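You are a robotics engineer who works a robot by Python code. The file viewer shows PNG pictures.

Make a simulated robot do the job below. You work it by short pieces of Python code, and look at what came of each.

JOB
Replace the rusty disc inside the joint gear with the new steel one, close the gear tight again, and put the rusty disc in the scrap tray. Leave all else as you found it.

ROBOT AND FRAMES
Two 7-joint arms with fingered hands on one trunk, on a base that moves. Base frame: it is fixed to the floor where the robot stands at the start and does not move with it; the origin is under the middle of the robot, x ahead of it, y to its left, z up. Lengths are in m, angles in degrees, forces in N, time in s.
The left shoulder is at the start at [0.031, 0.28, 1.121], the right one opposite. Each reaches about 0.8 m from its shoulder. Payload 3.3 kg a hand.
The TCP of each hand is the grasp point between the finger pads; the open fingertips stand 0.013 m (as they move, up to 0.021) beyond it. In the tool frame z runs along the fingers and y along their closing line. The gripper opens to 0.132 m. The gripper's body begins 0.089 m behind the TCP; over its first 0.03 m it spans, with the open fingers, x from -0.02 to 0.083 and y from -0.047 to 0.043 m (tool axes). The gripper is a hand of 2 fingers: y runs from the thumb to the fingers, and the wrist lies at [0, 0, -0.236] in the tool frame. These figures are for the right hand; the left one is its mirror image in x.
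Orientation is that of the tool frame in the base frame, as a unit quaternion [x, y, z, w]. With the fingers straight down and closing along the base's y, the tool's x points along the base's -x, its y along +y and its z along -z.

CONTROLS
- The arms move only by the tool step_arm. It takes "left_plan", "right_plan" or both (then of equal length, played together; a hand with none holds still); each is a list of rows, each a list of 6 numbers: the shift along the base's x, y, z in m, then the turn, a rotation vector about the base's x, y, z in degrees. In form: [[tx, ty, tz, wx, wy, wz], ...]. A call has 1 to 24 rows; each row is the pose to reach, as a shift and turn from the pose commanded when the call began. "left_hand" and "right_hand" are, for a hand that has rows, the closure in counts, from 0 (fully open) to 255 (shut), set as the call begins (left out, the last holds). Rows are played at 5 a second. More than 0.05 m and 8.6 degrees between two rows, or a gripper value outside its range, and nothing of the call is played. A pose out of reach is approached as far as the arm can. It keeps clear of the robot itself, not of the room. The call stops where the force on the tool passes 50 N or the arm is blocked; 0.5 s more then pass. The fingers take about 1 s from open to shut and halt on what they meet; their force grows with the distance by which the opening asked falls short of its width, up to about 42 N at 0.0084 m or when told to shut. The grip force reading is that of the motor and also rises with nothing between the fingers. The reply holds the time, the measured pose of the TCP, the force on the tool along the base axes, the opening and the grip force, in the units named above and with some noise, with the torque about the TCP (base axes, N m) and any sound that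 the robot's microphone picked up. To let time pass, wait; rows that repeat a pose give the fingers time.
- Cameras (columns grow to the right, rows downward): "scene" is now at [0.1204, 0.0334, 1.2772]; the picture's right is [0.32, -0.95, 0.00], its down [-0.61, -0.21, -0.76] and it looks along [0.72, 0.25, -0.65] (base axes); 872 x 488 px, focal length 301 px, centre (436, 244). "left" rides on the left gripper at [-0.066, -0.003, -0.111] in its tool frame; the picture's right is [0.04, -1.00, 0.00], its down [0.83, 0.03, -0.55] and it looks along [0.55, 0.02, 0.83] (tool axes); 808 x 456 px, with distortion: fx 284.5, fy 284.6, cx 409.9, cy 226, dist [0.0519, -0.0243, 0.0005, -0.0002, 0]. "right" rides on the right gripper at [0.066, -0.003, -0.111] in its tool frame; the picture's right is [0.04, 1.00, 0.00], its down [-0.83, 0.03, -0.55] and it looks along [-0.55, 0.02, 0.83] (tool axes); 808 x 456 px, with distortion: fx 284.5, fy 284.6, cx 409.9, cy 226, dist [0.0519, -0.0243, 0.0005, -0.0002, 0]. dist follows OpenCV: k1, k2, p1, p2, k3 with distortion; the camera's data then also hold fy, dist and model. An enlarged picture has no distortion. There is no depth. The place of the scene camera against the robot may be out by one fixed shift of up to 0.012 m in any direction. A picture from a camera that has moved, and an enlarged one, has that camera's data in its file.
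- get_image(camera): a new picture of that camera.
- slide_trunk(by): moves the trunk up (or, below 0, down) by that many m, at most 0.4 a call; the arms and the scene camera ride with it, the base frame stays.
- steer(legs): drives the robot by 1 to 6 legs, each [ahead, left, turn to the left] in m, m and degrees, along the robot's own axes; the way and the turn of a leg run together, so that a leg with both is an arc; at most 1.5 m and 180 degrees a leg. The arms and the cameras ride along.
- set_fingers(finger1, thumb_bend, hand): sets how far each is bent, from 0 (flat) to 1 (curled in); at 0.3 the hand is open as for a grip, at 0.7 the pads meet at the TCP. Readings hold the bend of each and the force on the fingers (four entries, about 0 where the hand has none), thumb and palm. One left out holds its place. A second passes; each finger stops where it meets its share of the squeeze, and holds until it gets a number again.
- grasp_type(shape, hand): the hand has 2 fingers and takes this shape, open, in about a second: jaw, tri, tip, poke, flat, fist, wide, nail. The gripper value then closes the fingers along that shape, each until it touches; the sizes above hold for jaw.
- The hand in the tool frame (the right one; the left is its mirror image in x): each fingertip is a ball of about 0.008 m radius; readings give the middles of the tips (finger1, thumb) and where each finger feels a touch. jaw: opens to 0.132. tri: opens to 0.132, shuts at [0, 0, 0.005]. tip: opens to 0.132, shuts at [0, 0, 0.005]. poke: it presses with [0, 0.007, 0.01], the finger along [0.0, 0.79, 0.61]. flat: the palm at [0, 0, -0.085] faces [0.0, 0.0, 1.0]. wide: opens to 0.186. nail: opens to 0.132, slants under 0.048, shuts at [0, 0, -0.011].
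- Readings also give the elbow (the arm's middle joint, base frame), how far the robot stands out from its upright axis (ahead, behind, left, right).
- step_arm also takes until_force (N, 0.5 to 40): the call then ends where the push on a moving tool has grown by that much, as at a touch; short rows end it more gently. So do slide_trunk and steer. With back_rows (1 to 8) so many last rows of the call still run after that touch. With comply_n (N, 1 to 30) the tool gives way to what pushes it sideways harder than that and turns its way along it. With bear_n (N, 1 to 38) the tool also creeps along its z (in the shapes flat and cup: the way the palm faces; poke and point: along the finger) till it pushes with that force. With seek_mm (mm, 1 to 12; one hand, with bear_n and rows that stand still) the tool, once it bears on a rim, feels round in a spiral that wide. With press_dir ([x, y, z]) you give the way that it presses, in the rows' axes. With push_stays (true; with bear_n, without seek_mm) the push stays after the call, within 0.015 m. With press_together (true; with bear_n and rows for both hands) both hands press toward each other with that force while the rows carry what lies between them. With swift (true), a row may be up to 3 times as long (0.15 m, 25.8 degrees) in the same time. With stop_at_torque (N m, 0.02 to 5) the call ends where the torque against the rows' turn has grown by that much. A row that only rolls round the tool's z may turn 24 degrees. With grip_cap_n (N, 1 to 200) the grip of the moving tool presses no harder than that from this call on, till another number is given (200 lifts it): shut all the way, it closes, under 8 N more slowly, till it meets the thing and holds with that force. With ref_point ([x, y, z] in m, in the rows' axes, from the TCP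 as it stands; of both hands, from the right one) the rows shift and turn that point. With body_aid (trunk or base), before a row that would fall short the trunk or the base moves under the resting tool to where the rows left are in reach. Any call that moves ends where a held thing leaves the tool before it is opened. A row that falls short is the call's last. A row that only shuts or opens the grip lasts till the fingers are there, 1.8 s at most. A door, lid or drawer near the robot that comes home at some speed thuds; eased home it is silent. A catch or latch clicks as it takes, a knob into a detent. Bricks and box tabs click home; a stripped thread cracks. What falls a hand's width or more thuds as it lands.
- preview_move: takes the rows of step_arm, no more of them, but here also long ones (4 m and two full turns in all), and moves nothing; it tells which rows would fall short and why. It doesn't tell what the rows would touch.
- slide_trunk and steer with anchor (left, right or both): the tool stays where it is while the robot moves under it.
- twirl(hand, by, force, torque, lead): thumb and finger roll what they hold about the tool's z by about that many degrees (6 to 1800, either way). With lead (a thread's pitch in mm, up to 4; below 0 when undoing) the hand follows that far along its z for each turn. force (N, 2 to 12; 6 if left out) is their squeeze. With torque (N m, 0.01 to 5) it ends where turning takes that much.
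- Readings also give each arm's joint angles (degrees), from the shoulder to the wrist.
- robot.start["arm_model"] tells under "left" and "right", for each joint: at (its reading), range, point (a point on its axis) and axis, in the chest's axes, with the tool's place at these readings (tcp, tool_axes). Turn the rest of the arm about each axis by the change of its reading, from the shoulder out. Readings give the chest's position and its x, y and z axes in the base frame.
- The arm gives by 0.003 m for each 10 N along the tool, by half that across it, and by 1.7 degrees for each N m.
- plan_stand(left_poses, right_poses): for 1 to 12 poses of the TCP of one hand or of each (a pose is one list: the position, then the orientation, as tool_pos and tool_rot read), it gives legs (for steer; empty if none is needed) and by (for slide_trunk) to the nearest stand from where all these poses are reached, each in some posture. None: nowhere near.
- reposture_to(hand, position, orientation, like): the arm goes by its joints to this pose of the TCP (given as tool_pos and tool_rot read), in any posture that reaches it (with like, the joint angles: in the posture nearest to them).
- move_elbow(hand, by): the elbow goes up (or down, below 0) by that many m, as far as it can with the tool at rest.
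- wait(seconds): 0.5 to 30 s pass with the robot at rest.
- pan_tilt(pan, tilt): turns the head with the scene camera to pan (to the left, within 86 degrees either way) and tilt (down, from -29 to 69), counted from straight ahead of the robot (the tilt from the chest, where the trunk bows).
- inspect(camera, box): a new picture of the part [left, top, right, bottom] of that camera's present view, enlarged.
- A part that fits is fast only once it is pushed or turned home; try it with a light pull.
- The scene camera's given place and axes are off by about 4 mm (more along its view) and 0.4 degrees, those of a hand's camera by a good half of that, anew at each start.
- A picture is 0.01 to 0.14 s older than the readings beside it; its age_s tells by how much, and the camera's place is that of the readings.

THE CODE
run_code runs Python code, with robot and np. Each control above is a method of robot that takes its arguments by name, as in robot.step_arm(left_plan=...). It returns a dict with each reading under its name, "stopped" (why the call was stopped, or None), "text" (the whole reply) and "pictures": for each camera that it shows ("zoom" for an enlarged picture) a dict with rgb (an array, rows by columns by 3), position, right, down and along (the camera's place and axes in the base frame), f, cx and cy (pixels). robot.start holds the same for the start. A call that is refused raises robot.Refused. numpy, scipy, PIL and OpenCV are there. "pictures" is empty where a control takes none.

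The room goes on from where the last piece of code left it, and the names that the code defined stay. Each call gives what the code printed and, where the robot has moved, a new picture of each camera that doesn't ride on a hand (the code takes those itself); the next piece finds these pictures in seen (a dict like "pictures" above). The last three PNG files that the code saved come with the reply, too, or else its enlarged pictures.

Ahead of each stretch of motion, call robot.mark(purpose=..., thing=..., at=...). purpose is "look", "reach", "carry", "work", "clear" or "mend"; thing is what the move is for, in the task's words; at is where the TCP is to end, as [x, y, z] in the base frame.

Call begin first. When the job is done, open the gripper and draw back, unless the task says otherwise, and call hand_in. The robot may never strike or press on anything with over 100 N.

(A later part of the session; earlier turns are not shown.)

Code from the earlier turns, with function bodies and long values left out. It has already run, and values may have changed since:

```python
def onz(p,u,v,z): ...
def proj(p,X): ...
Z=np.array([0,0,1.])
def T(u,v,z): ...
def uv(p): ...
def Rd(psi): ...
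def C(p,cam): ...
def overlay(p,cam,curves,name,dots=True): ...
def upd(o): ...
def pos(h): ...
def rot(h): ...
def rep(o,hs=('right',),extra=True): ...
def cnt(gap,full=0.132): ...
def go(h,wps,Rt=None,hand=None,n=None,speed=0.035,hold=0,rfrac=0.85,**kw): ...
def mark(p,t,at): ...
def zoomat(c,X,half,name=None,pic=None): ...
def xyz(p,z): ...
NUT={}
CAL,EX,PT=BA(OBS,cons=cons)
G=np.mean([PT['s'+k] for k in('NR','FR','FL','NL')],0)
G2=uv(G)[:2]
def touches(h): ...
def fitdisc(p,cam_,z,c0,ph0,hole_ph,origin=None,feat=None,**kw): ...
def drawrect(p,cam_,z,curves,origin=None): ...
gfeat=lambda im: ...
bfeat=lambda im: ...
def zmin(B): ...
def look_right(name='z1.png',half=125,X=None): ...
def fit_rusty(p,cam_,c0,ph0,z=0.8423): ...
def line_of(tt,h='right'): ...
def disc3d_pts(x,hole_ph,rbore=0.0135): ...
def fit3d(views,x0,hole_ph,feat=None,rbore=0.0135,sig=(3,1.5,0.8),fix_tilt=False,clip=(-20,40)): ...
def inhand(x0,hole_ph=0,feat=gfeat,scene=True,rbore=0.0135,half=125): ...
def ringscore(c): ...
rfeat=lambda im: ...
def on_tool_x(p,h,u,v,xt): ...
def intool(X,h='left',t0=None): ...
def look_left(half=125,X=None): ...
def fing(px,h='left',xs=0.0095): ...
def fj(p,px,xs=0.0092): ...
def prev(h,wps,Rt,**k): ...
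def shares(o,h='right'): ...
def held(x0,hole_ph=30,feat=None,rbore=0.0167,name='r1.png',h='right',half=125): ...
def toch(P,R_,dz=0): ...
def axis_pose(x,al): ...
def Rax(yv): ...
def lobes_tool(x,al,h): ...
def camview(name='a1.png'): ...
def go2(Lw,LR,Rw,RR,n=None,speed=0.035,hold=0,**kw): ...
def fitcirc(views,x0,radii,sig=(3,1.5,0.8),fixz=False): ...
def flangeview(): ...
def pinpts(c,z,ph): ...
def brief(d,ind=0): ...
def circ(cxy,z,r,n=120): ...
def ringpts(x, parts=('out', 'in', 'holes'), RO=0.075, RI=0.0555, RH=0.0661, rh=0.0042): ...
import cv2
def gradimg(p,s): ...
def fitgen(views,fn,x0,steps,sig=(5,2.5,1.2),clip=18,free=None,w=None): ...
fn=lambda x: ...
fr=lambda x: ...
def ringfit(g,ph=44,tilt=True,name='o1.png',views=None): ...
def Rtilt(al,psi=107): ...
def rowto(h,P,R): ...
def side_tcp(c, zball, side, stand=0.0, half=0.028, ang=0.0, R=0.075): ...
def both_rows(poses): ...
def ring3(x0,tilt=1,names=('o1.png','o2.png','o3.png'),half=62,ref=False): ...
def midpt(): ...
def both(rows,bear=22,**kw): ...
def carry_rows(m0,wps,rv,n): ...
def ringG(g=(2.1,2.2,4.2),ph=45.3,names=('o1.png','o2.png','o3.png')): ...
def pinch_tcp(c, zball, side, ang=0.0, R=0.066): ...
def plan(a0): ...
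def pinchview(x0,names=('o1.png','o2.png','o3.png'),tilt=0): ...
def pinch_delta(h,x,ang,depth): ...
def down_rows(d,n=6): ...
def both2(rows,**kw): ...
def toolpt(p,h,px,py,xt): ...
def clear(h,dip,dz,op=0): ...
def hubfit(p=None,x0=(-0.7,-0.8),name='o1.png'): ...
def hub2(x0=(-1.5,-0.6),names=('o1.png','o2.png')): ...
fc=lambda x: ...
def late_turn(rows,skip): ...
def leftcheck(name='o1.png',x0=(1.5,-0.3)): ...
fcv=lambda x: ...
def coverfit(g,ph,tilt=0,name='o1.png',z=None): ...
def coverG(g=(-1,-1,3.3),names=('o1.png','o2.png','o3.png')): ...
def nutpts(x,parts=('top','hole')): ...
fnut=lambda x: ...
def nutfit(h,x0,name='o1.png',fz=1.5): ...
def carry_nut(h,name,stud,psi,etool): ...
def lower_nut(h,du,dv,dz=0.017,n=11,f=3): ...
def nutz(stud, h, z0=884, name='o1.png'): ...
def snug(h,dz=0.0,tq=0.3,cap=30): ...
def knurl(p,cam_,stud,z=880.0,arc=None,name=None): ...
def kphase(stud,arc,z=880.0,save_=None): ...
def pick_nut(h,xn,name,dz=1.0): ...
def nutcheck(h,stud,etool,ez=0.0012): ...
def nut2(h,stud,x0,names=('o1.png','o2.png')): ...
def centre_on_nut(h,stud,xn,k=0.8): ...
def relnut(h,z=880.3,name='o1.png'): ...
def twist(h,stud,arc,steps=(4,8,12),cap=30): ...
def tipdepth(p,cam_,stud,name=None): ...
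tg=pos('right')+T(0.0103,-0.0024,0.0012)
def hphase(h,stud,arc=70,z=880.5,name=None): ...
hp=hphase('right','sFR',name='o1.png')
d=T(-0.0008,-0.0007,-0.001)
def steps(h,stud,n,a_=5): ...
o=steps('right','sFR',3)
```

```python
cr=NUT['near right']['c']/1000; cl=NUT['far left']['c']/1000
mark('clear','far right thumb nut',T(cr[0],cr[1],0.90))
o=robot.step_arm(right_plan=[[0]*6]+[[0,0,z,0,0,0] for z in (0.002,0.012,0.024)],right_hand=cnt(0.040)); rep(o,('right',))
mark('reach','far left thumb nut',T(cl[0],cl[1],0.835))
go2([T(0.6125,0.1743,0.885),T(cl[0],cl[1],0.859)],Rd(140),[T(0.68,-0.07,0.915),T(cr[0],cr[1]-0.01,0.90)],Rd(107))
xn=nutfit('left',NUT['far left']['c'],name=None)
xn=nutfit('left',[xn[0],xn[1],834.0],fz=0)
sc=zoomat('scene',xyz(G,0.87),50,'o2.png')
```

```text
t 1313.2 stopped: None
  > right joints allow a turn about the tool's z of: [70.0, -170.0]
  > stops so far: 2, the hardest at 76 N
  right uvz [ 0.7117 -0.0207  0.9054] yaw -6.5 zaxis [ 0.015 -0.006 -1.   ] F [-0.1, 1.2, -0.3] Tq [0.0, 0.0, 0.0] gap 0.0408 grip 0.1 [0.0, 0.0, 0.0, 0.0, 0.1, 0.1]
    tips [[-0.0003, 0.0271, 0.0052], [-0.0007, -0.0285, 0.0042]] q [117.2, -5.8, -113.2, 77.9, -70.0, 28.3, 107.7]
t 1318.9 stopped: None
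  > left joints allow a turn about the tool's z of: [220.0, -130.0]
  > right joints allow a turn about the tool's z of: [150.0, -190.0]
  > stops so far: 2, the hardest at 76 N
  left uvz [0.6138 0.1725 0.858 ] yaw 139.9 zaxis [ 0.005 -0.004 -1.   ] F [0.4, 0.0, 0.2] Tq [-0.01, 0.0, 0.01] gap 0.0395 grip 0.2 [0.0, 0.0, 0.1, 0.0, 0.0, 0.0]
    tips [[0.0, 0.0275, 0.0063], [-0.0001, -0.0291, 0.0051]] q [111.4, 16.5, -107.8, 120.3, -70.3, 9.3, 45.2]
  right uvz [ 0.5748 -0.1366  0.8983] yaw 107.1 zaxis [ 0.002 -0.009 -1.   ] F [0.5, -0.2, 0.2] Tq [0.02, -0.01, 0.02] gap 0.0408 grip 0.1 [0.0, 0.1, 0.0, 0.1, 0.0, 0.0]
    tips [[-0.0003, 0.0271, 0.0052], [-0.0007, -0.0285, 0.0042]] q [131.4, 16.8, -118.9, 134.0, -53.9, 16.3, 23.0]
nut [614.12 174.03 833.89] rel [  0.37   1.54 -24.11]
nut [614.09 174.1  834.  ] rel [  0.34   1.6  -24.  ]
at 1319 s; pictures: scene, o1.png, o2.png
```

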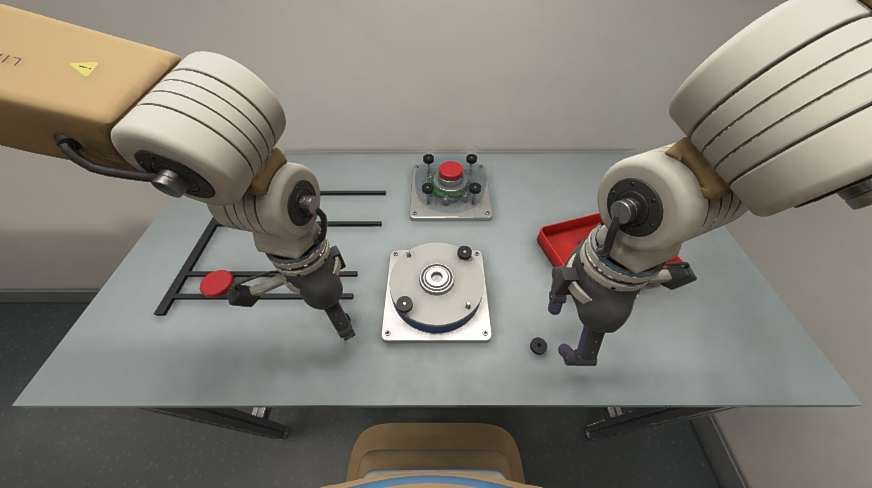

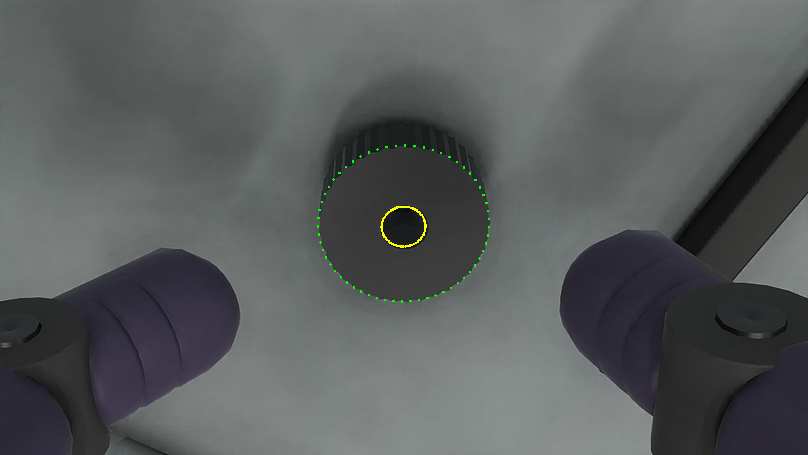

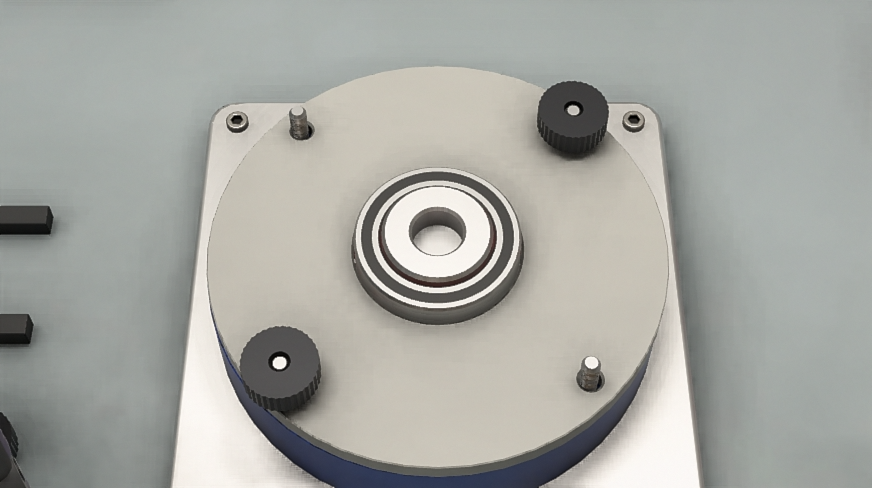

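```python
xn=np.array(xn); xn[:2]=uv(pos('left'))[:2]*1000+0.7*(xn[:2]-uv(pos('left'))[:2]*1000)
xn,e=pick_nut('left',xn,'far left',dz=1.3)
```

```text
t 1320.7 stopped: None
  > left joints allow a turn about the tool's z of: [220.0, -130.0]
  > stops so far: 2, the hardest at 76 N
  left uvz [0.6139 0.1727 0.8361] yaw 139.9 zaxis [ 0.005 -0.004 -1.   ] F [0.1, -0.5, -0.3] Tq [0.03, -0.01, 0.0] gap 0.033 grip 0.1 [0.0, 0.0, 0.1, 0.1, 0.1, 0.1]
    tips [[0.0005, 0.0252, 0.0049], [-0.0003, -0.0253, 0.0044]] q [108.3, 16.1, -109.6, 119.4, -69.4, 5.6, 44.3]
nut [644.06 153.16 791.05] rel [ 30.15 -19.5  -45.05]
nut [634.8  162.31 812.52] rel [ 20.9  -10.34 -23.58]
tool [ 19.9  -11.89  23.71]
t 1321.3 stopped: None
  > left joints allow a turn about the tool's z of: [220.0, -130.0]
  > stops so far: 2, the hardest at 76 N
  left uvz [0.6243 0.1573 0.8366] yaw 139.9 zaxis [ 0.003 -0.002 -1.   ] F [0.2, 0.3, 0.3] Tq [0.01, 0.0, -0.02] gap 0.033 grip 0.3 [0.0, 0.0, 0.0, 0.0, 0.0, 0.0]
    tips [[0.0005, 0.0252, 0.0049], [-0.0003, -0.0253, 0.0044]] q [107.8, 12.8, -109.2, 114.6, -69.6, 7.0, 43.1]
t 1322.8 stopped: None
  > left_mean force: [0.04, 0.05, -0.12]
  > right_mean force: [-0.2, 0.08, -0.07]
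  > left joints allow a turn about the tool's z of: [220.0, -130.0]
  > stops so far: 2, the hardest at 76 N
  left uvz [0.6244 0.1572 0.8364] yaw 139.9 zaxis [ 0.005 -0.004 -1.   ] F [-0.5, 0.3, -0.5] Tq [0.02, 0.0, 0.0] gap 0.0091 grip 0.1 [0.0, 0.0, 0.0, 0.0, 0.0, 0.1]
    tips [[-0.0001, 0.0116, 0.0054], [0.0, -0.012, 0.0046]] q [107.8, 12.9, -109.2, 114.7, -69.6, 6.8, 43.2]
nut [635.15 167.55 812.52] rel [ 10.8   10.32 -23.88]
tool [ -2.94 -14.62  23.89]
at 1323 s; pictures: scene, o1.png
```

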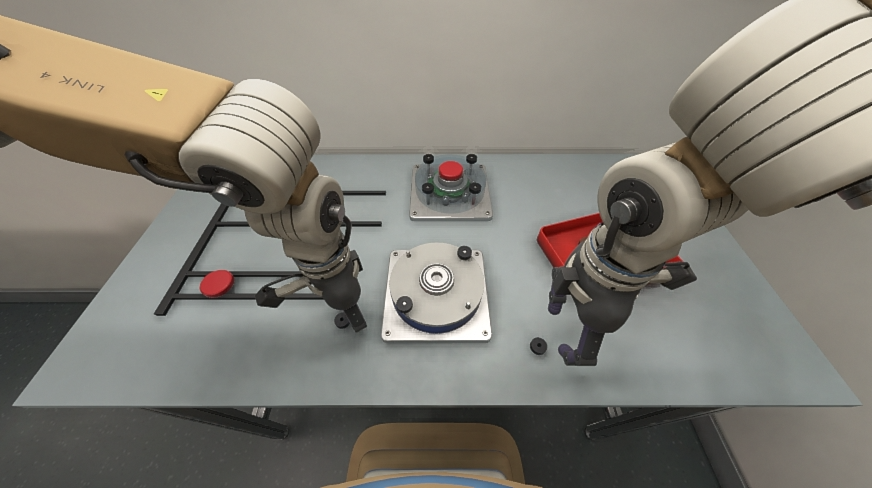

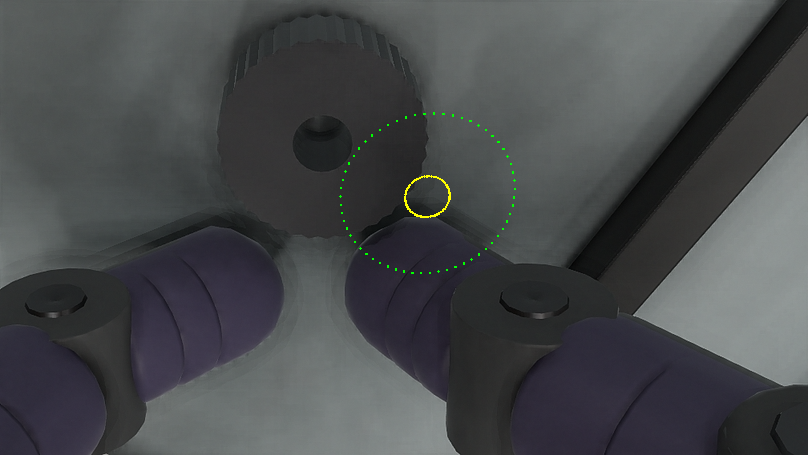

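```python
def nutfit(h,x0,name='o1.png',rng=4.0):
    # bounded grid search at fixed height, then a local polish
    x0=np.array(x0,float)
    p_=zoomat(h,T(*(x0/1000)),60); q=C(p_,h); gx,gy=gradimg(p_,3.0)
    def sc_(x):
        tot=0
        for cv_ in fnut(x):
            px=proj(q,cv_); t=np.roll(px,-1,0)-np.roll(px,1,0); t/=np.linalg.norm(t,axis=1)[:,None]
            mx=px[:,0].astype(np.float32)[None];my=px[:,1].astype(np.float32)[None]
            g=np.linalg.norm(cv2.remap(gx,mx,my,cv2.INTER_LINEAR)[0]*t[:,1:2]-cv2.remap(gy,mx,my,cv2.INTER_LINEAR)[0]*t[:,0:1],axis=1)
            tot+=np.tanh(g/4).sum()
        return tot
    gs=np.arange(-rng,rng+.01,0.4)
    best=max((sc_(x0+[a_,b_,0]),a_,b_) for a_ in gs for b_ in gs)
    x1=x0+[best[1],best[2],0]; gs=np.arange(-.4,.41,.1)
    best=max((sc_(x1+[a_,b_,0]),a_,b_) for a_ in gs for b_ in gs); x=x1+[best[1],best[2],0]
    t=uv(pos(h))*1000; e=rot(h).inv().apply(T(*(x-t)))
    print('nut',x.round(2),'rel',(x-t).round(2),'tool',e.round(2),'score %.0f'%best[0])
    if name: overlay(p_,h,fnut(x),name)
    return x
xn=nutfit('left',[614.1,174.1,834.0],name=None)
t=uv(pos('left'))*1000; d=T(*(np.r_[(xn-t)[:2]*0.95,-0.7]/1000))
assert np.linalg.norm(d)<0.024
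mark('mend','far left thumb nut',pos('left')+d)
o=robot.step_arm(left_plan=[[0]*6]+[[*(d*k),0,0,0] for k in (0.25,0.65,0.92,1)],left_hand=cnt(0.034)); rep(o,('left',))
xn=nutfit('left',xn)
```

```text
nut [613.7 174.1 834. ] rel [-10.65  16.87  -2.4 ] tool [-19.96  -0.21   2.29] score 109
t 1324.4 stopped: None
  > left joints allow a turn about the tool's z of: [220.0, -130.0]
  > stops so far: 2, the hardest at 76 N
  left uvz [0.6144 0.1712 0.836 ] yaw 139.7 zaxis [ 0.005 -0.004 -1.   ] F [0.0, 0.4, 0.5] Tq [-0.03, -0.02, 0.01] gap 0.0347 grip 0.1 [0.1, 0.0, 0.0, 0.0, 0.0, 0.0]
    tips [[-0.0002, 0.0237, 0.0055], [0.0006, -0.0247, 0.0057]] q [108.3, 15.5, -110.6, 119.0, -68.5, 5.3, 44.4]
nut [614.  175.7 834. ] rel [-0.41  4.45 -2.  ] tool [-3.99 -2.05  1.98] score 119
at 1324 s; pictures: scene, o1.png
```

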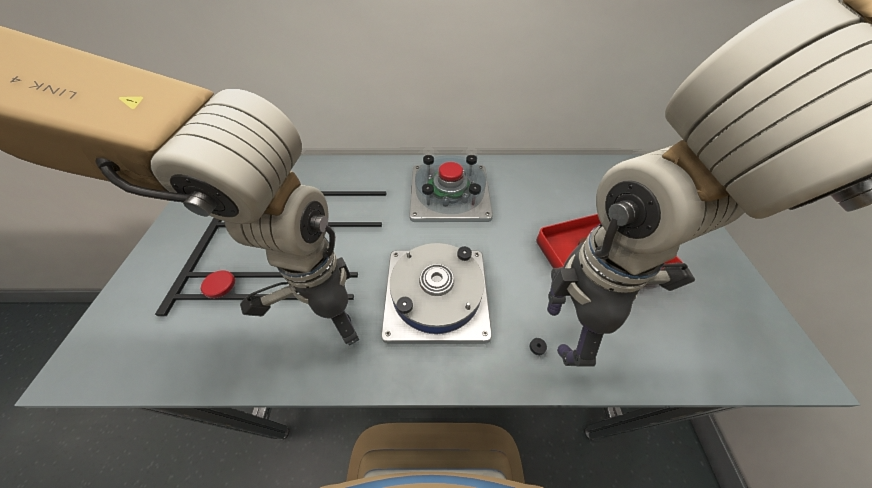

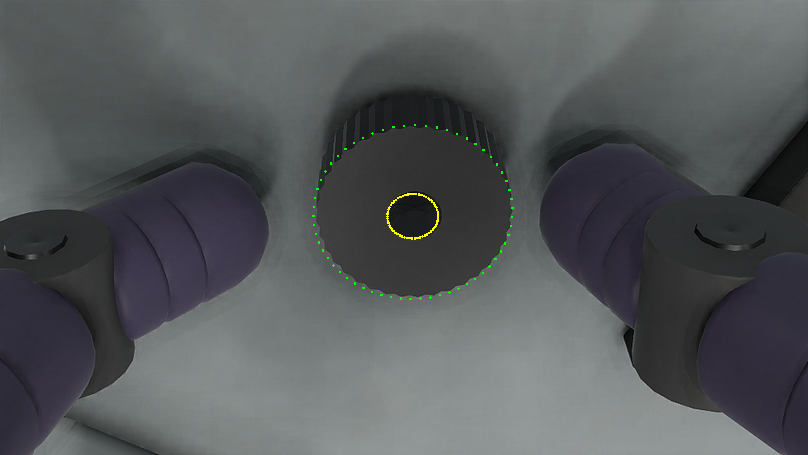

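```python
d=T(-0.0005,0.003,-0.0005)
o=robot.step_arm(left_plan=[[*(d*0.6),0,0,0],[*d,0,0,0]]); rep(o,('left',))
xn=nutfit('left',xn,name=None)
e=rot('left').inv().apply(T(*(xn-uv(pos('left'))*1000)))
if abs(e[0])<2.0:
    o=robot.step_arm(left_plan=[[0]*6]*2,left_hand=cnt(0.008),grip_cap_n=6); rep(o,('left',))
xn=nutfit('left',xn)
```

```text
t 1325.1 stopped: None
  > left joints allow a turn about the tool's z of: [220.0, -130.0]
  > stops so far: 2, the hardest at 76 N
  left uvz [0.6142 0.1761 0.8338] yaw 139.9 zaxis [ 0.002 -0.001 -1.   ] F [0.5, -0.5, 0.4] Tq [0.02, 0.0, 0.0] gap 0.0347 grip 0.1 [0.1, 0.0, 0.0, 0.0, 0.0, 0.1]
    tips [[-0.0002, 0.0237, 0.0055], [0.0006, -0.0247, 0.0057]] q [108.2, 16.3, -110.8, 119.3, -68.5, 5.1, 43.9]
nut [613.3 175.1 834. ] rel [-0.93 -1.01  0.2 ] tool [ 0.35  1.33 -0.2 ] score 120
t 1326.1 stopped: None
  > left_mean force: [0.03, 0.17, 0.49]
  > left_touch: [[-0.0004, 0.0119, 0.0054], [-0.0001, -0.0105, 0.0045]]
  > right_mean force: [0.2, 0.06, -0.15]
  > left joints allow a turn about the tool's z of: [220.0, -130.0]
  > stops so far: 2, the hardest at 76 N
  left uvz [0.6143 0.1759 0.8337] yaw 139.9 zaxis [ 0.002 -0.001 -1.   ] F [-0.4, 0.2, 0.0] Tq [-0.01, -0.02, -0.05] gap 0.02 grip 5.8 [5.7, 0.1, 0.0, 0.0, 5.6, 0.0]
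    tips [[-0.0002, 0.0188, 0.004], [0.0002, -0.017, 0.0046]] q [108.2, 16.2, -110.8, 119.3, -68.5, 5.1, 43.9]
nut [613.7 175.2 834. ] rel [-0.57 -0.69  0.3 ] tool [ 0.27  0.85 -0.3 ] score 116
at 1326 s; pictures: scene, o1.png
```

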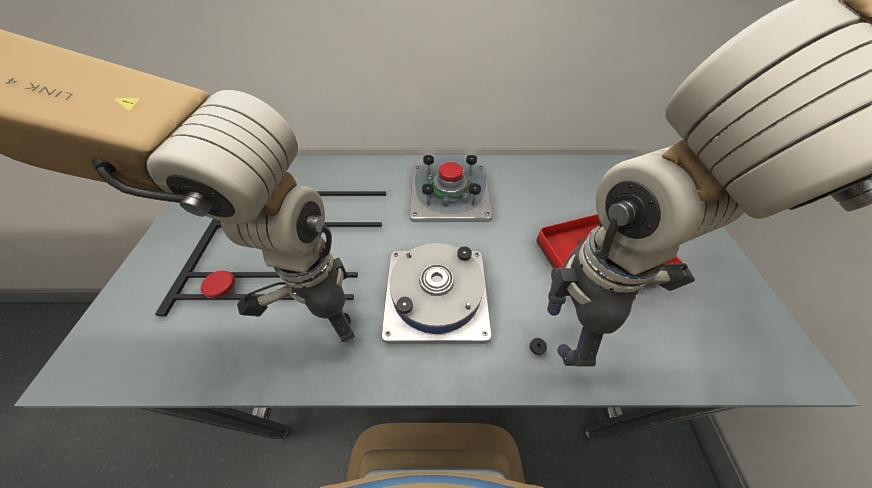

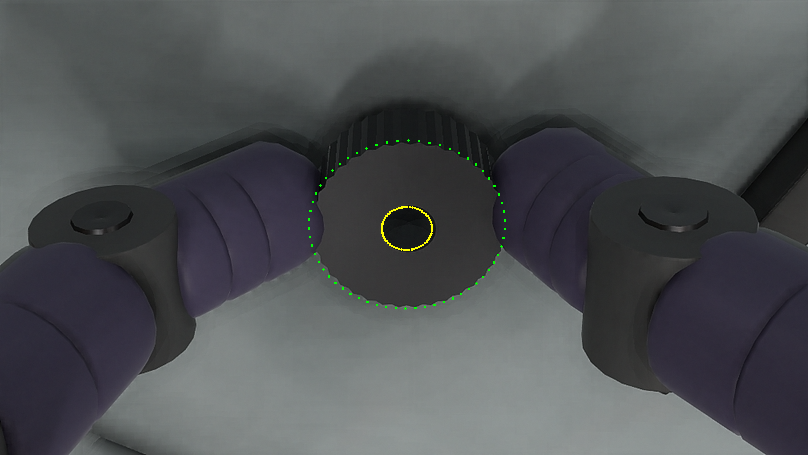

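```python
et=(0.0003,0.0006)
def carry_nut(h,name,stud,psi,etool,zh=0.900):
    p=uv(pos(h)); Rt=Rd(psi)
    tg=xyz(PT[stud],zh)-Rt.apply([etool[0],etool[1],0]); q=uv(tg)
    mark('carry',name+' thumb nut',xyz(tg,0.885))
    m=p+(q-p)*0.12; m2=p+(q-p)*0.65
    wps=[T(p[0],p[1],p[2]+0.012),T(m[0],m[1],0.885),T(m2[0],m2[1],0.909),tg]
    return go(h,wps,Rt,speed=0.022)
carry_nut('left','far left','sFL',150,et)
def nut2(h,stud,x0,names=('o1.png','o2.png'),third=False):
    c=uv(PT[stud])[:2]*1000; x0=np.array(x0,float)
    p_=zoomat(h,pos(h),80); sc=zoomat('scene',xyz(PT[stud],0.885),16)
    GI=[(C(p,c_),*gradimg(p,s_)) for p,c_,s_ in ((p_,h,2.5),(sc,'scene',3.5))]
    def sc_(x):
        tot=0
        for q,gx,gy in GI:
            for cv_ in fnut(x):
                px=proj(q,cv_); t=np.roll(px,-1,0)-np.roll(px,1,0); t/=np.linalg.norm(t,axis=1)[:,None]
                mx=px[:,0].astype(np.float32)[None];my=px[:,1].astype(np.float32)[None]
                g=np.linalg.norm(cv2.remap(gx,mx,my,cv2.INTER_LINEAR)[0]*t[:,1:2]-cv2.remap(gy,mx,my,cv2.INTER_LINEAR)[0]*t[:,0:1],axis=1)
                tot+=np.tanh(g/4).sum()
        return tot
    gs=np.arange(-3,3.01,0.6)
    b_=max((sc_(x0+[i,j,k]),i,j,k) for i in gs for j in gs for k in np.arange(-1.8,1.81,0.6)); x=x0+b_[1:]
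    gs=np.arange(-.4,.41,0.2)
    b_=max((sc_(x+[i,j,k]),i,j,k) for i in gs for j in gs for k in gs); x=x+b_[1:]
    print('nut vs stud',(x[:2]-c).round(2),'z',x[2].round(2),'rel tcp',(x-uv(pos(h))*1000).round(2),'score %.0f'%b_[0])
    cs=uv(PT[stud])[:2]-G2; s_=[circ(cs,0.8805,0.002,20),circ(cs,0.8668,0.0042,30)]
    if names: overlay(p_,h,fnut(x)+s_,names[0]); overlay(sc,'scene',fnut(x)+s_,names[1])
    if third:
        oh='right' if h=='left' else 'left'; ot=zoomat(oh,xyz(PT[stud],0.885),24); overlay(ot,oh,fnut(x)+s_,'o3.png')
    return x
c=uv(PT['sFL'])[:2]*1000
xn=nut2('left','sFL',uv(pos('left'))*1000+[0,0,0.8],third=True)
```

```text
t 1329.5 stopped: None
  > left_touch: [[0.0003, 0.0116, 0.0049], [-0.0006, -0.0107, 0.005]]
  > left joints allow a turn about the tool's z of: [120.0, -140.0]
  > stops so far: 2, the hardest at 76 N
  left uvz [0.7123 0.0754 0.9001] yaw 150.2 zaxis [-0.002  0.008 -1.   ] F [0.1, 0.1, -0.3] Tq [0.0, 0.01, 0.04] gap 0.0197 grip 6.2 [5.5, 0.1, 0.0, 0.0, 5.5, 0.0]
    tips [[-0.0002, 0.0188, 0.004], [-0.0009, -0.0171, 0.0037]] q [116.7, -7.6, -114.4, 75.1, -69.5, 30.0, 35.8]
nut vs stud [-0.68  0.08] z 901.1 rel tcp [ 0. -2.  1.] score 222
at 1330 s; pictures: scene, o1.png, o2.png, o3.png
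```

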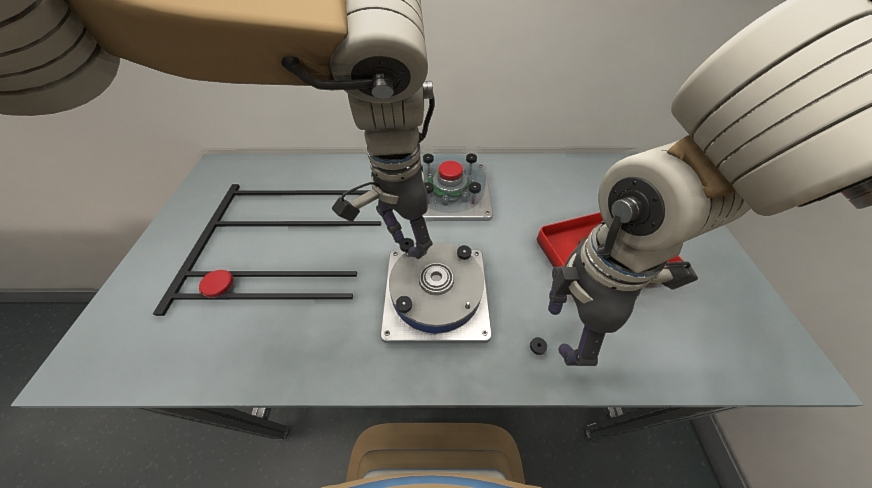

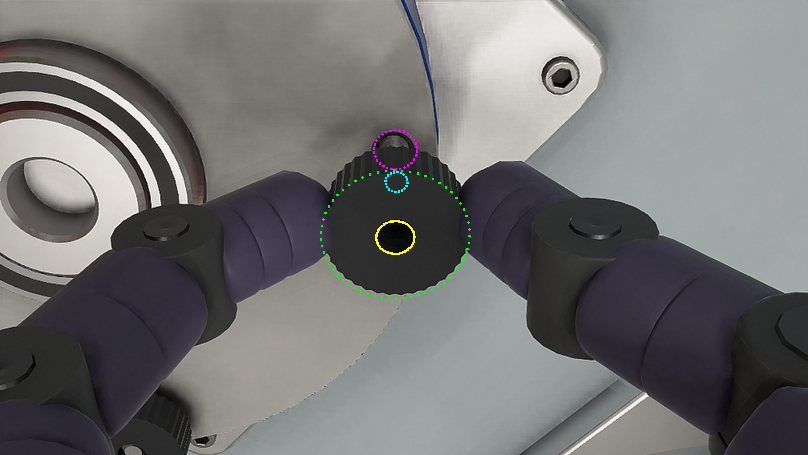

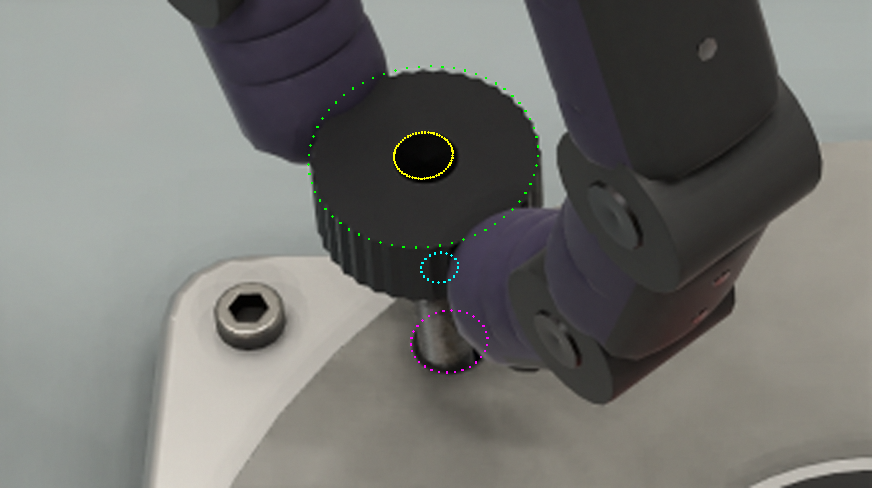

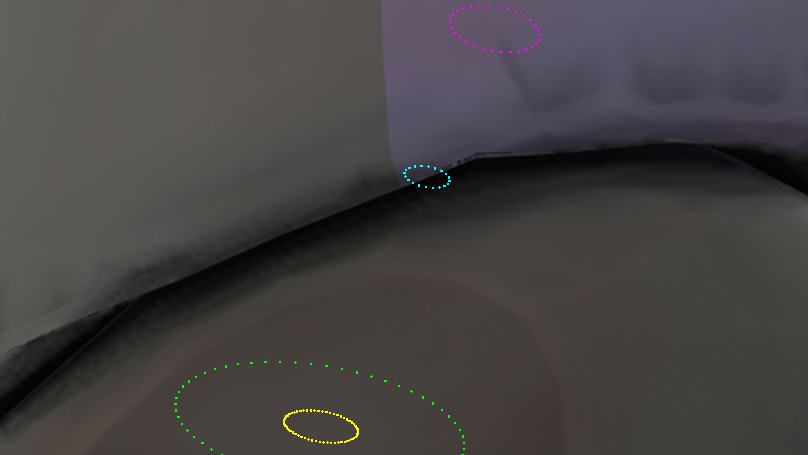

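```python
o=lower_nut('left',0.0005,0.0,dz=0.0175,n=11)
xn=nut2('left','sFL',[c[0],c[1],885])
```

```text
t 1332.0 stopped: None
  > left_touch: [[0.0002, 0.0119, 0.0056], [-0.0004, -0.011, 0.0037]]
  > left joints allow a turn about the tool's z of: [120.0, -140.0]
  > stops so far: 2, the hardest at 76 N
  left uvz [0.7125 0.0745 0.8839] yaw 150.2 zaxis [-0.003  0.007 -1.   ] F [0.8, -0.1, 0.4] Tq [0.01, 0.0, -0.01] gap 0.0196 grip 6.0 [5.6, 0.0, 0.1, 0.0, 5.9, 0.0]
    tips [[-0.0002, 0.0188, 0.004], [-0.0009, -0.0171, 0.0037]] q [114.5, -7.5, -114.9, 75.4, -68.5, 27.9, 36.3]
nut vs stud [0.  0.4] z 883.8 rel tcp [ 0.41 -0.87 -0.1 ] score 229
at 1332 s; pictures: scene, o1.png, o2.png
```

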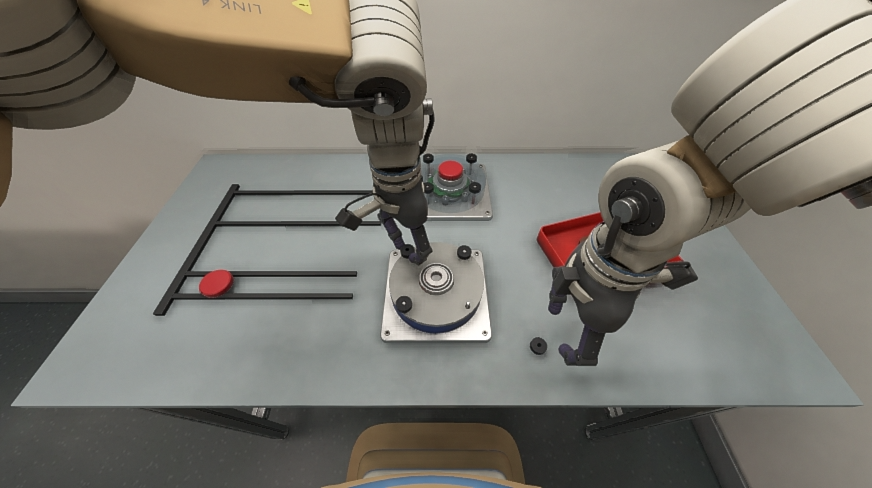

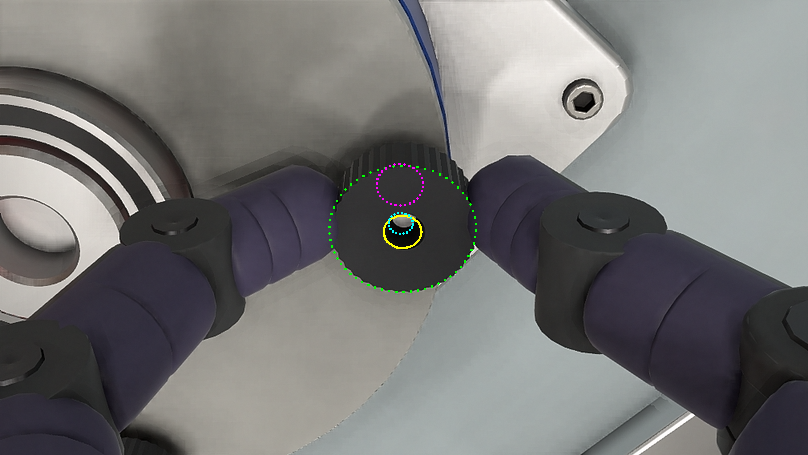

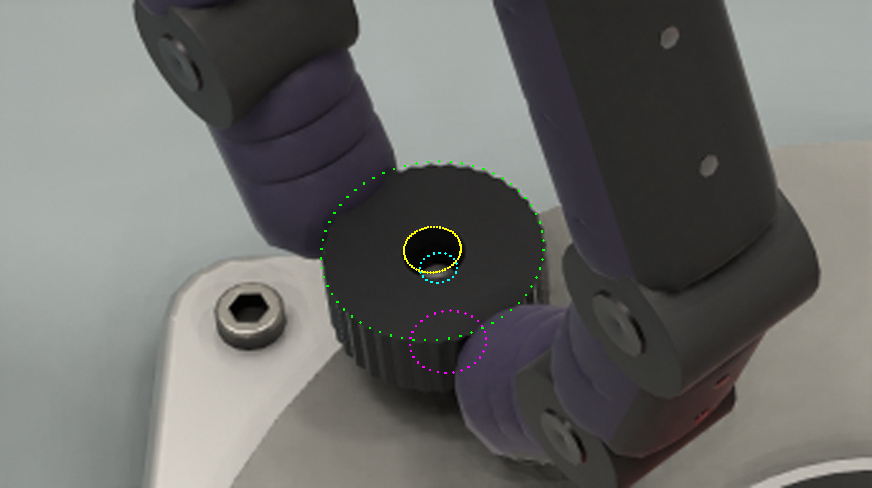

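```python
mark('work','far left thumb nut: screw on',xyz(PT['sFL'],0.8822))
o=robot.step_arm(left_plan=[[0]*6],left_hand=cnt(0.016),grip_cap_n=16); upd(o)
o=robot.twirl(hand='left',by=1800,force=8,lead=0.4,torque=0.12); rep(o,('left',))
xn=nut2('left','sFL',[*c,881.5])
```

```text
t 1401.8 stopped: None
  > left_mean force: [-0.18, -0.03, -0.25]
  > right_mean force: [0.27, 0.0, 0.01]
  > stops so far: 2, the hardest at 76 N
  > fingers rolled: 1180.0
  > strokes: 9
  left uvz [0.7135 0.0742 0.8821] yaw 49.4 zaxis [-0.013  0.006 -1.   ] F [-0.3, -0.8, 0.0] Tq [0.01, 0.0, -0.01] gap 0.0259 grip 0.0 [0.1, 0.1, 0.0, 0.0, 0.0, 0.0]
    tips [[-0.0004, 0.0223, 0.0062], [-0.0001, -0.0219, 0.0039]] q [118.1, -9.8, -122.3, 76.1, -59.9, 33.5, -60.5]
nut vs stud [0.  0.2] z 880.5 rel tcp [-0.55 -0.78 -1.6 ] score 230
at 1402 s; pictures: scene, o1.png, o2.png
```

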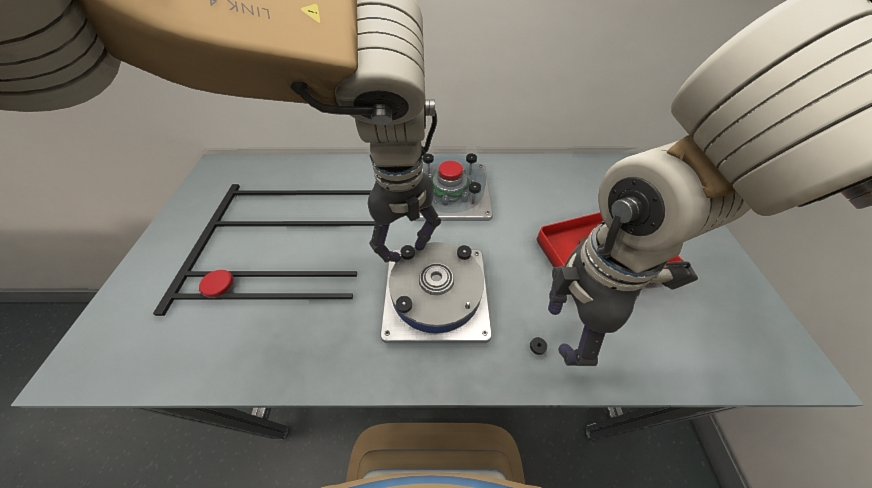

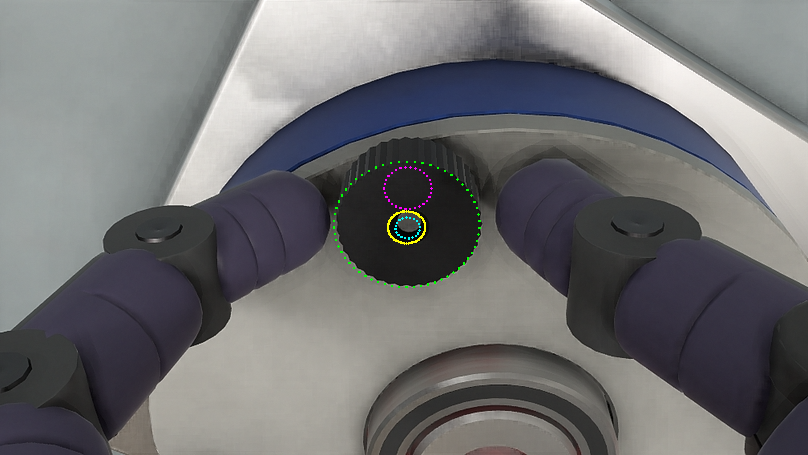

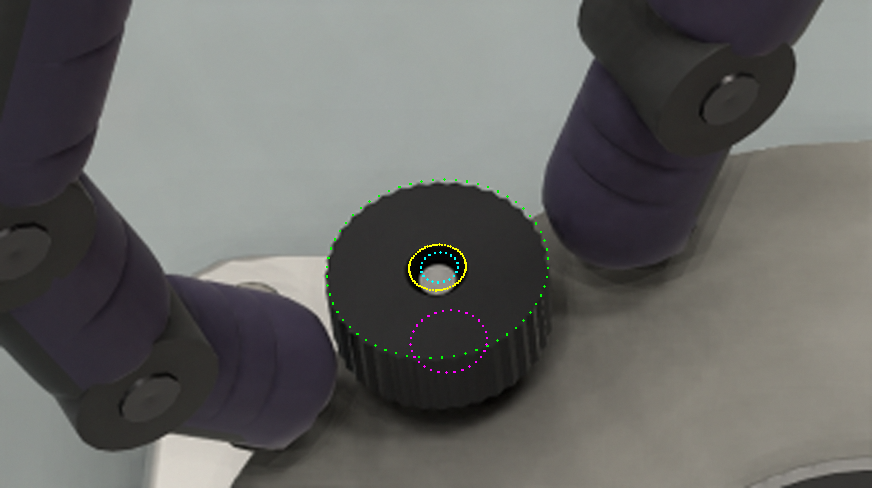

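```python
print(uv(pos('left')), uv(pos('right')))
```

```text
[0.7135 0.0742 0.8821] [ 0.5744 -0.1378  0.8993]
at 1402 s; pictures: none, as the robot has not moved
```

```python
mark('work','far left thumb nut',pos('left')-Z*0.0006)
o=robot.twirl(hand='left',by=1000,force=8,lead=0.3,torque=0.12); rep(o,('left',))
x=nut2('left','sFL',np.r_[uv(PT['sFL'])[:2]*1000,881.5])
print(hphase('left','sFL',name='o3.png'))
```

```text
t 1454.9 stopped: the twist at the wrist rose to the torque asked for
  > left_mean force: [-0.11, 0.09, 0.16]
  > right_mean force: [0.0, 0.04, 0.01]
  > stops so far: 2, the hardest at 76 N
  > fingers rolled: 437.0
  > strokes: 6
  > stopped: the twist at the wrist rose to the torque asked for
  left uvz [0.7116 0.0729 0.8822] yaw 148.1 zaxis [-0.008 -0.009 -1.   ] F [-0.3, 0.1, -0.2] Tq [0.02, 0.01, 0.0] gap 0.027 grip 0.1 [0.1, 0.0, 0.0, 0.0, 0.3, 0.0]
    tips [[0.0005, 0.0215, 0.0049], [-0.0001, -0.0219, 0.0039]] q [105.9, -6.2, -100.6, 69.4, -83.1, 17.0, 26.3]
nut vs stud [0.2 0.4] z 879.3 rel tcp [ 1.52  0.74 -2.9 ] score 222
{'phase': 1.63, 'amp': 200, 'e': array([-0.06, -2.59,  1.67]), 'rel': array([ 1.9 ,  1.73, -1.7 ])}
at 1455 s; pictures: scene, o1.png, o2.png, o3.png
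```

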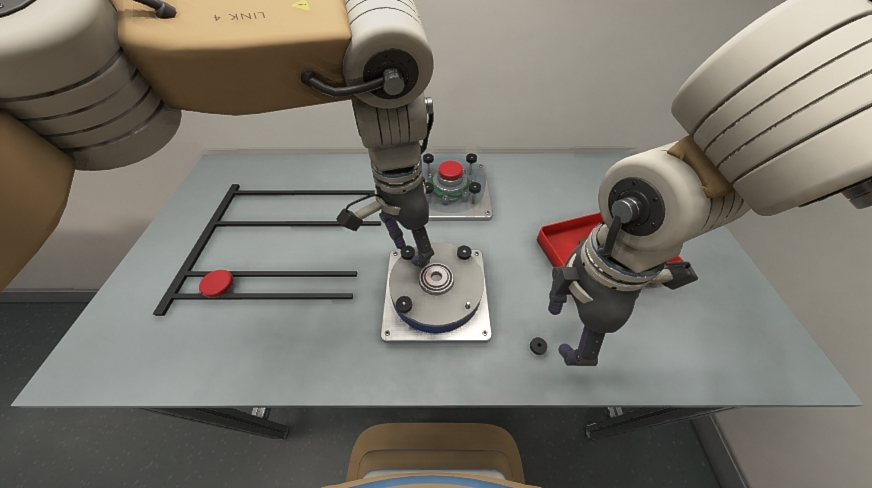

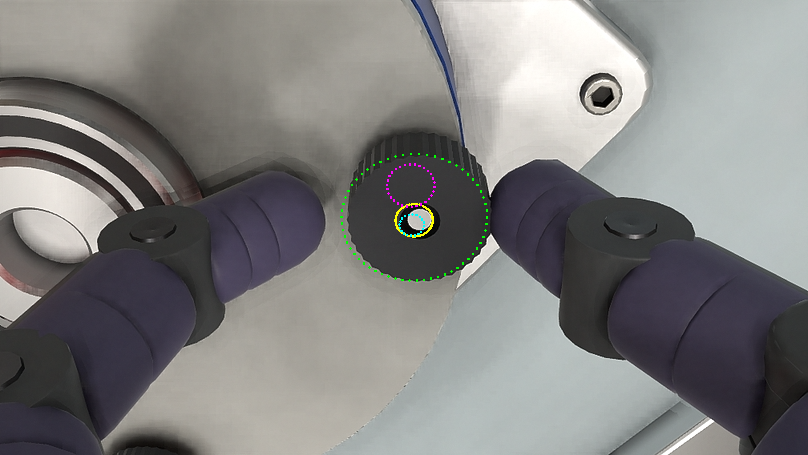

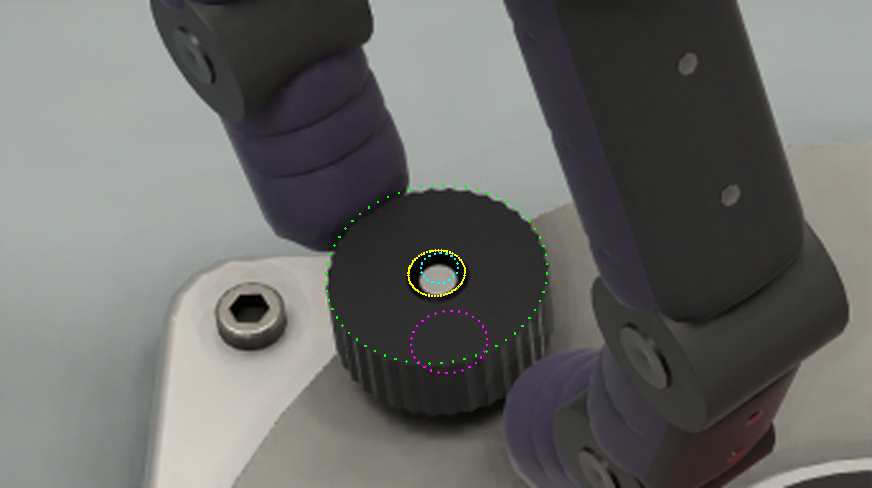

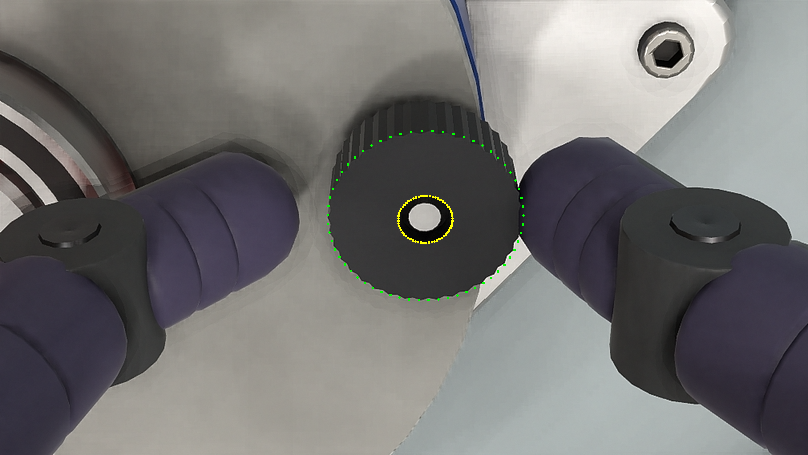

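```python
mark('work','far left thumb nut',pos('left'))
d=T(0.0014,0.0011,-0.0003)
o=robot.step_arm(left_plan=[[*d,0,0,0]]*4,left_hand=cnt(0.008),grip_cap_n=13); rep(o,('left',))
print(hphase('left','sFL',name='o2.png'))
if abs(o['left_finger_gap']-0.022)<0.004:
    o=steps('left','sFL',2)
```

```text
t 1456.0 stopped: None
  > left_mean force: [-0.1, -0.55, 0.04]
  > left_touch: [[0.0003, 0.0106, 0.0043], [-0.0002, -0.0124, 0.0044]]
  > right_mean force: [0.05, -0.24, -0.32]
  > left joints allow a turn about the tool's z of: [200.0, -140.0]
  > stops so far: 2, the hardest at 76 N
  left uvz [0.7112 0.073  0.8809] yaw 148.1 zaxis [-0.008 -0.009 -1.   ] F [0.0, -0.7, 0.1] Tq [0.02, 0.0, -0.01] gap 0.0179 grip 12.8 [12.5, 0.0, 0.0, 0.0, 12.1, 0.0]
    tips [[0.0001, 0.0159, 0.0049], [-0.0003, -0.0181, 0.0041]] q [105.8, -6.1, -100.7, 69.1, -83.0, 17.1, 26.0]
{'phase': 1.3, 'amp': 208, 'e': array([ 0.16, -2.7 ,  0.37]), 'rel': array([ 2.14,  1.65, -0.4 ])}
at 1456 s; pictures: scene, o2.png
```

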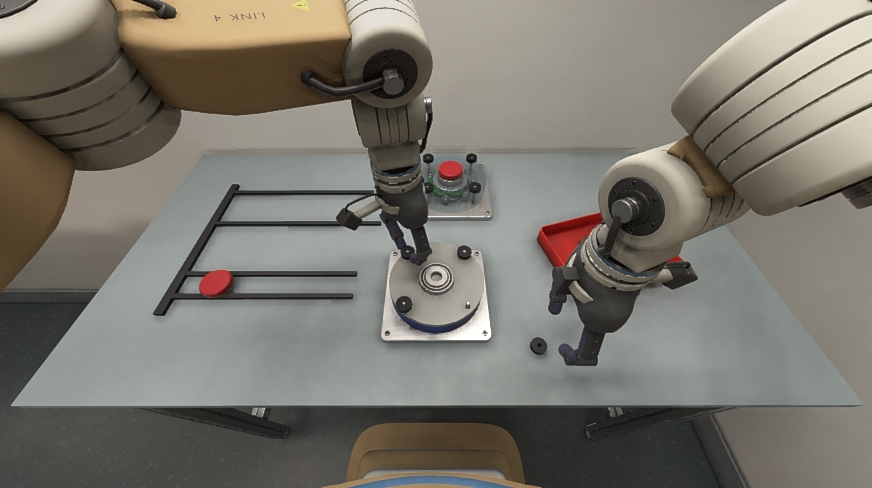

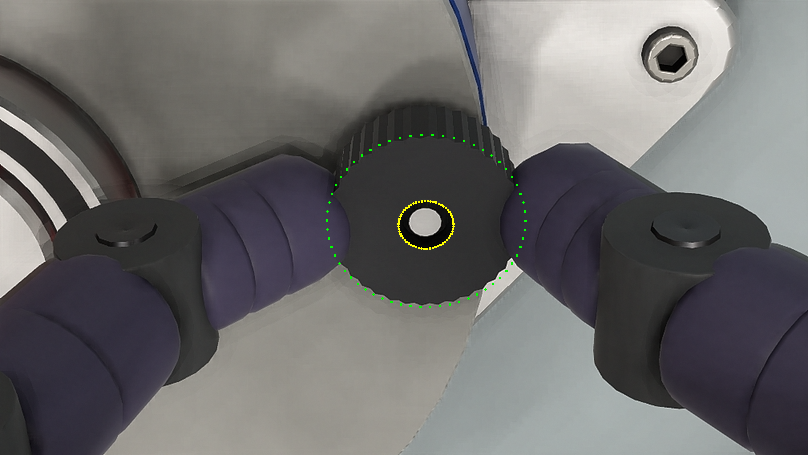

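```python
o=steps('left','sFL',2); rep(o,('left',))
```

```text
0 step -4.6 Tz 0.08 about nut 0.077 F [-1.55 -0.51 -0.08] [13.4, 12.0] {'phase': 0.98, 'amp': 153, 'e': array([-0.88, -1.75,  0.38]), 'rel': array([ 0.88,  1.74, -0.4 ])}
1 step -4.5 Tz 0.19 about nut 0.191 F [0.76 1.04 0.12] [12.4, 14.2] {'phase': -0.21, 'amp': 148, 'e': array([-1.08, -2.21,  0.48]), 'rel': array([ 1.3 ,  2.09, -0.5 ])}
t 1457.6 stopped: None
  > left_mean force: [0.76, 1.04, 0.12]
  > left_touch: [[-0.0007, 0.0109, 0.005], [0.0008, -0.0126, 0.0044]]
  > right_mean force: [-0.08, 0.08, 0.11]
  > left joints allow a turn about the tool's z of: [150.0, -150.0]
  > stops so far: 2, the hardest at 76 N
  left uvz [0.7111 0.0731 0.881 ] yaw 139.0 zaxis [-0.012 -0.003 -1.   ] F [1.3, 2.1, -0.9] Tq [-0.02, 0.0, 0.19] gap 0.0192 grip 12.8 [12.4, 0.1, 0.1, 0.0, 14.2, 0.1]
    tips [[0.0001, 0.0159, 0.0049], [-0.0003, -0.0181, 0.0041]] q [111.0, -6.9, -110.0, 72.7, -73.8, 24.5, 21.6]
at 1458 s; pictures: scene, o1.png
```

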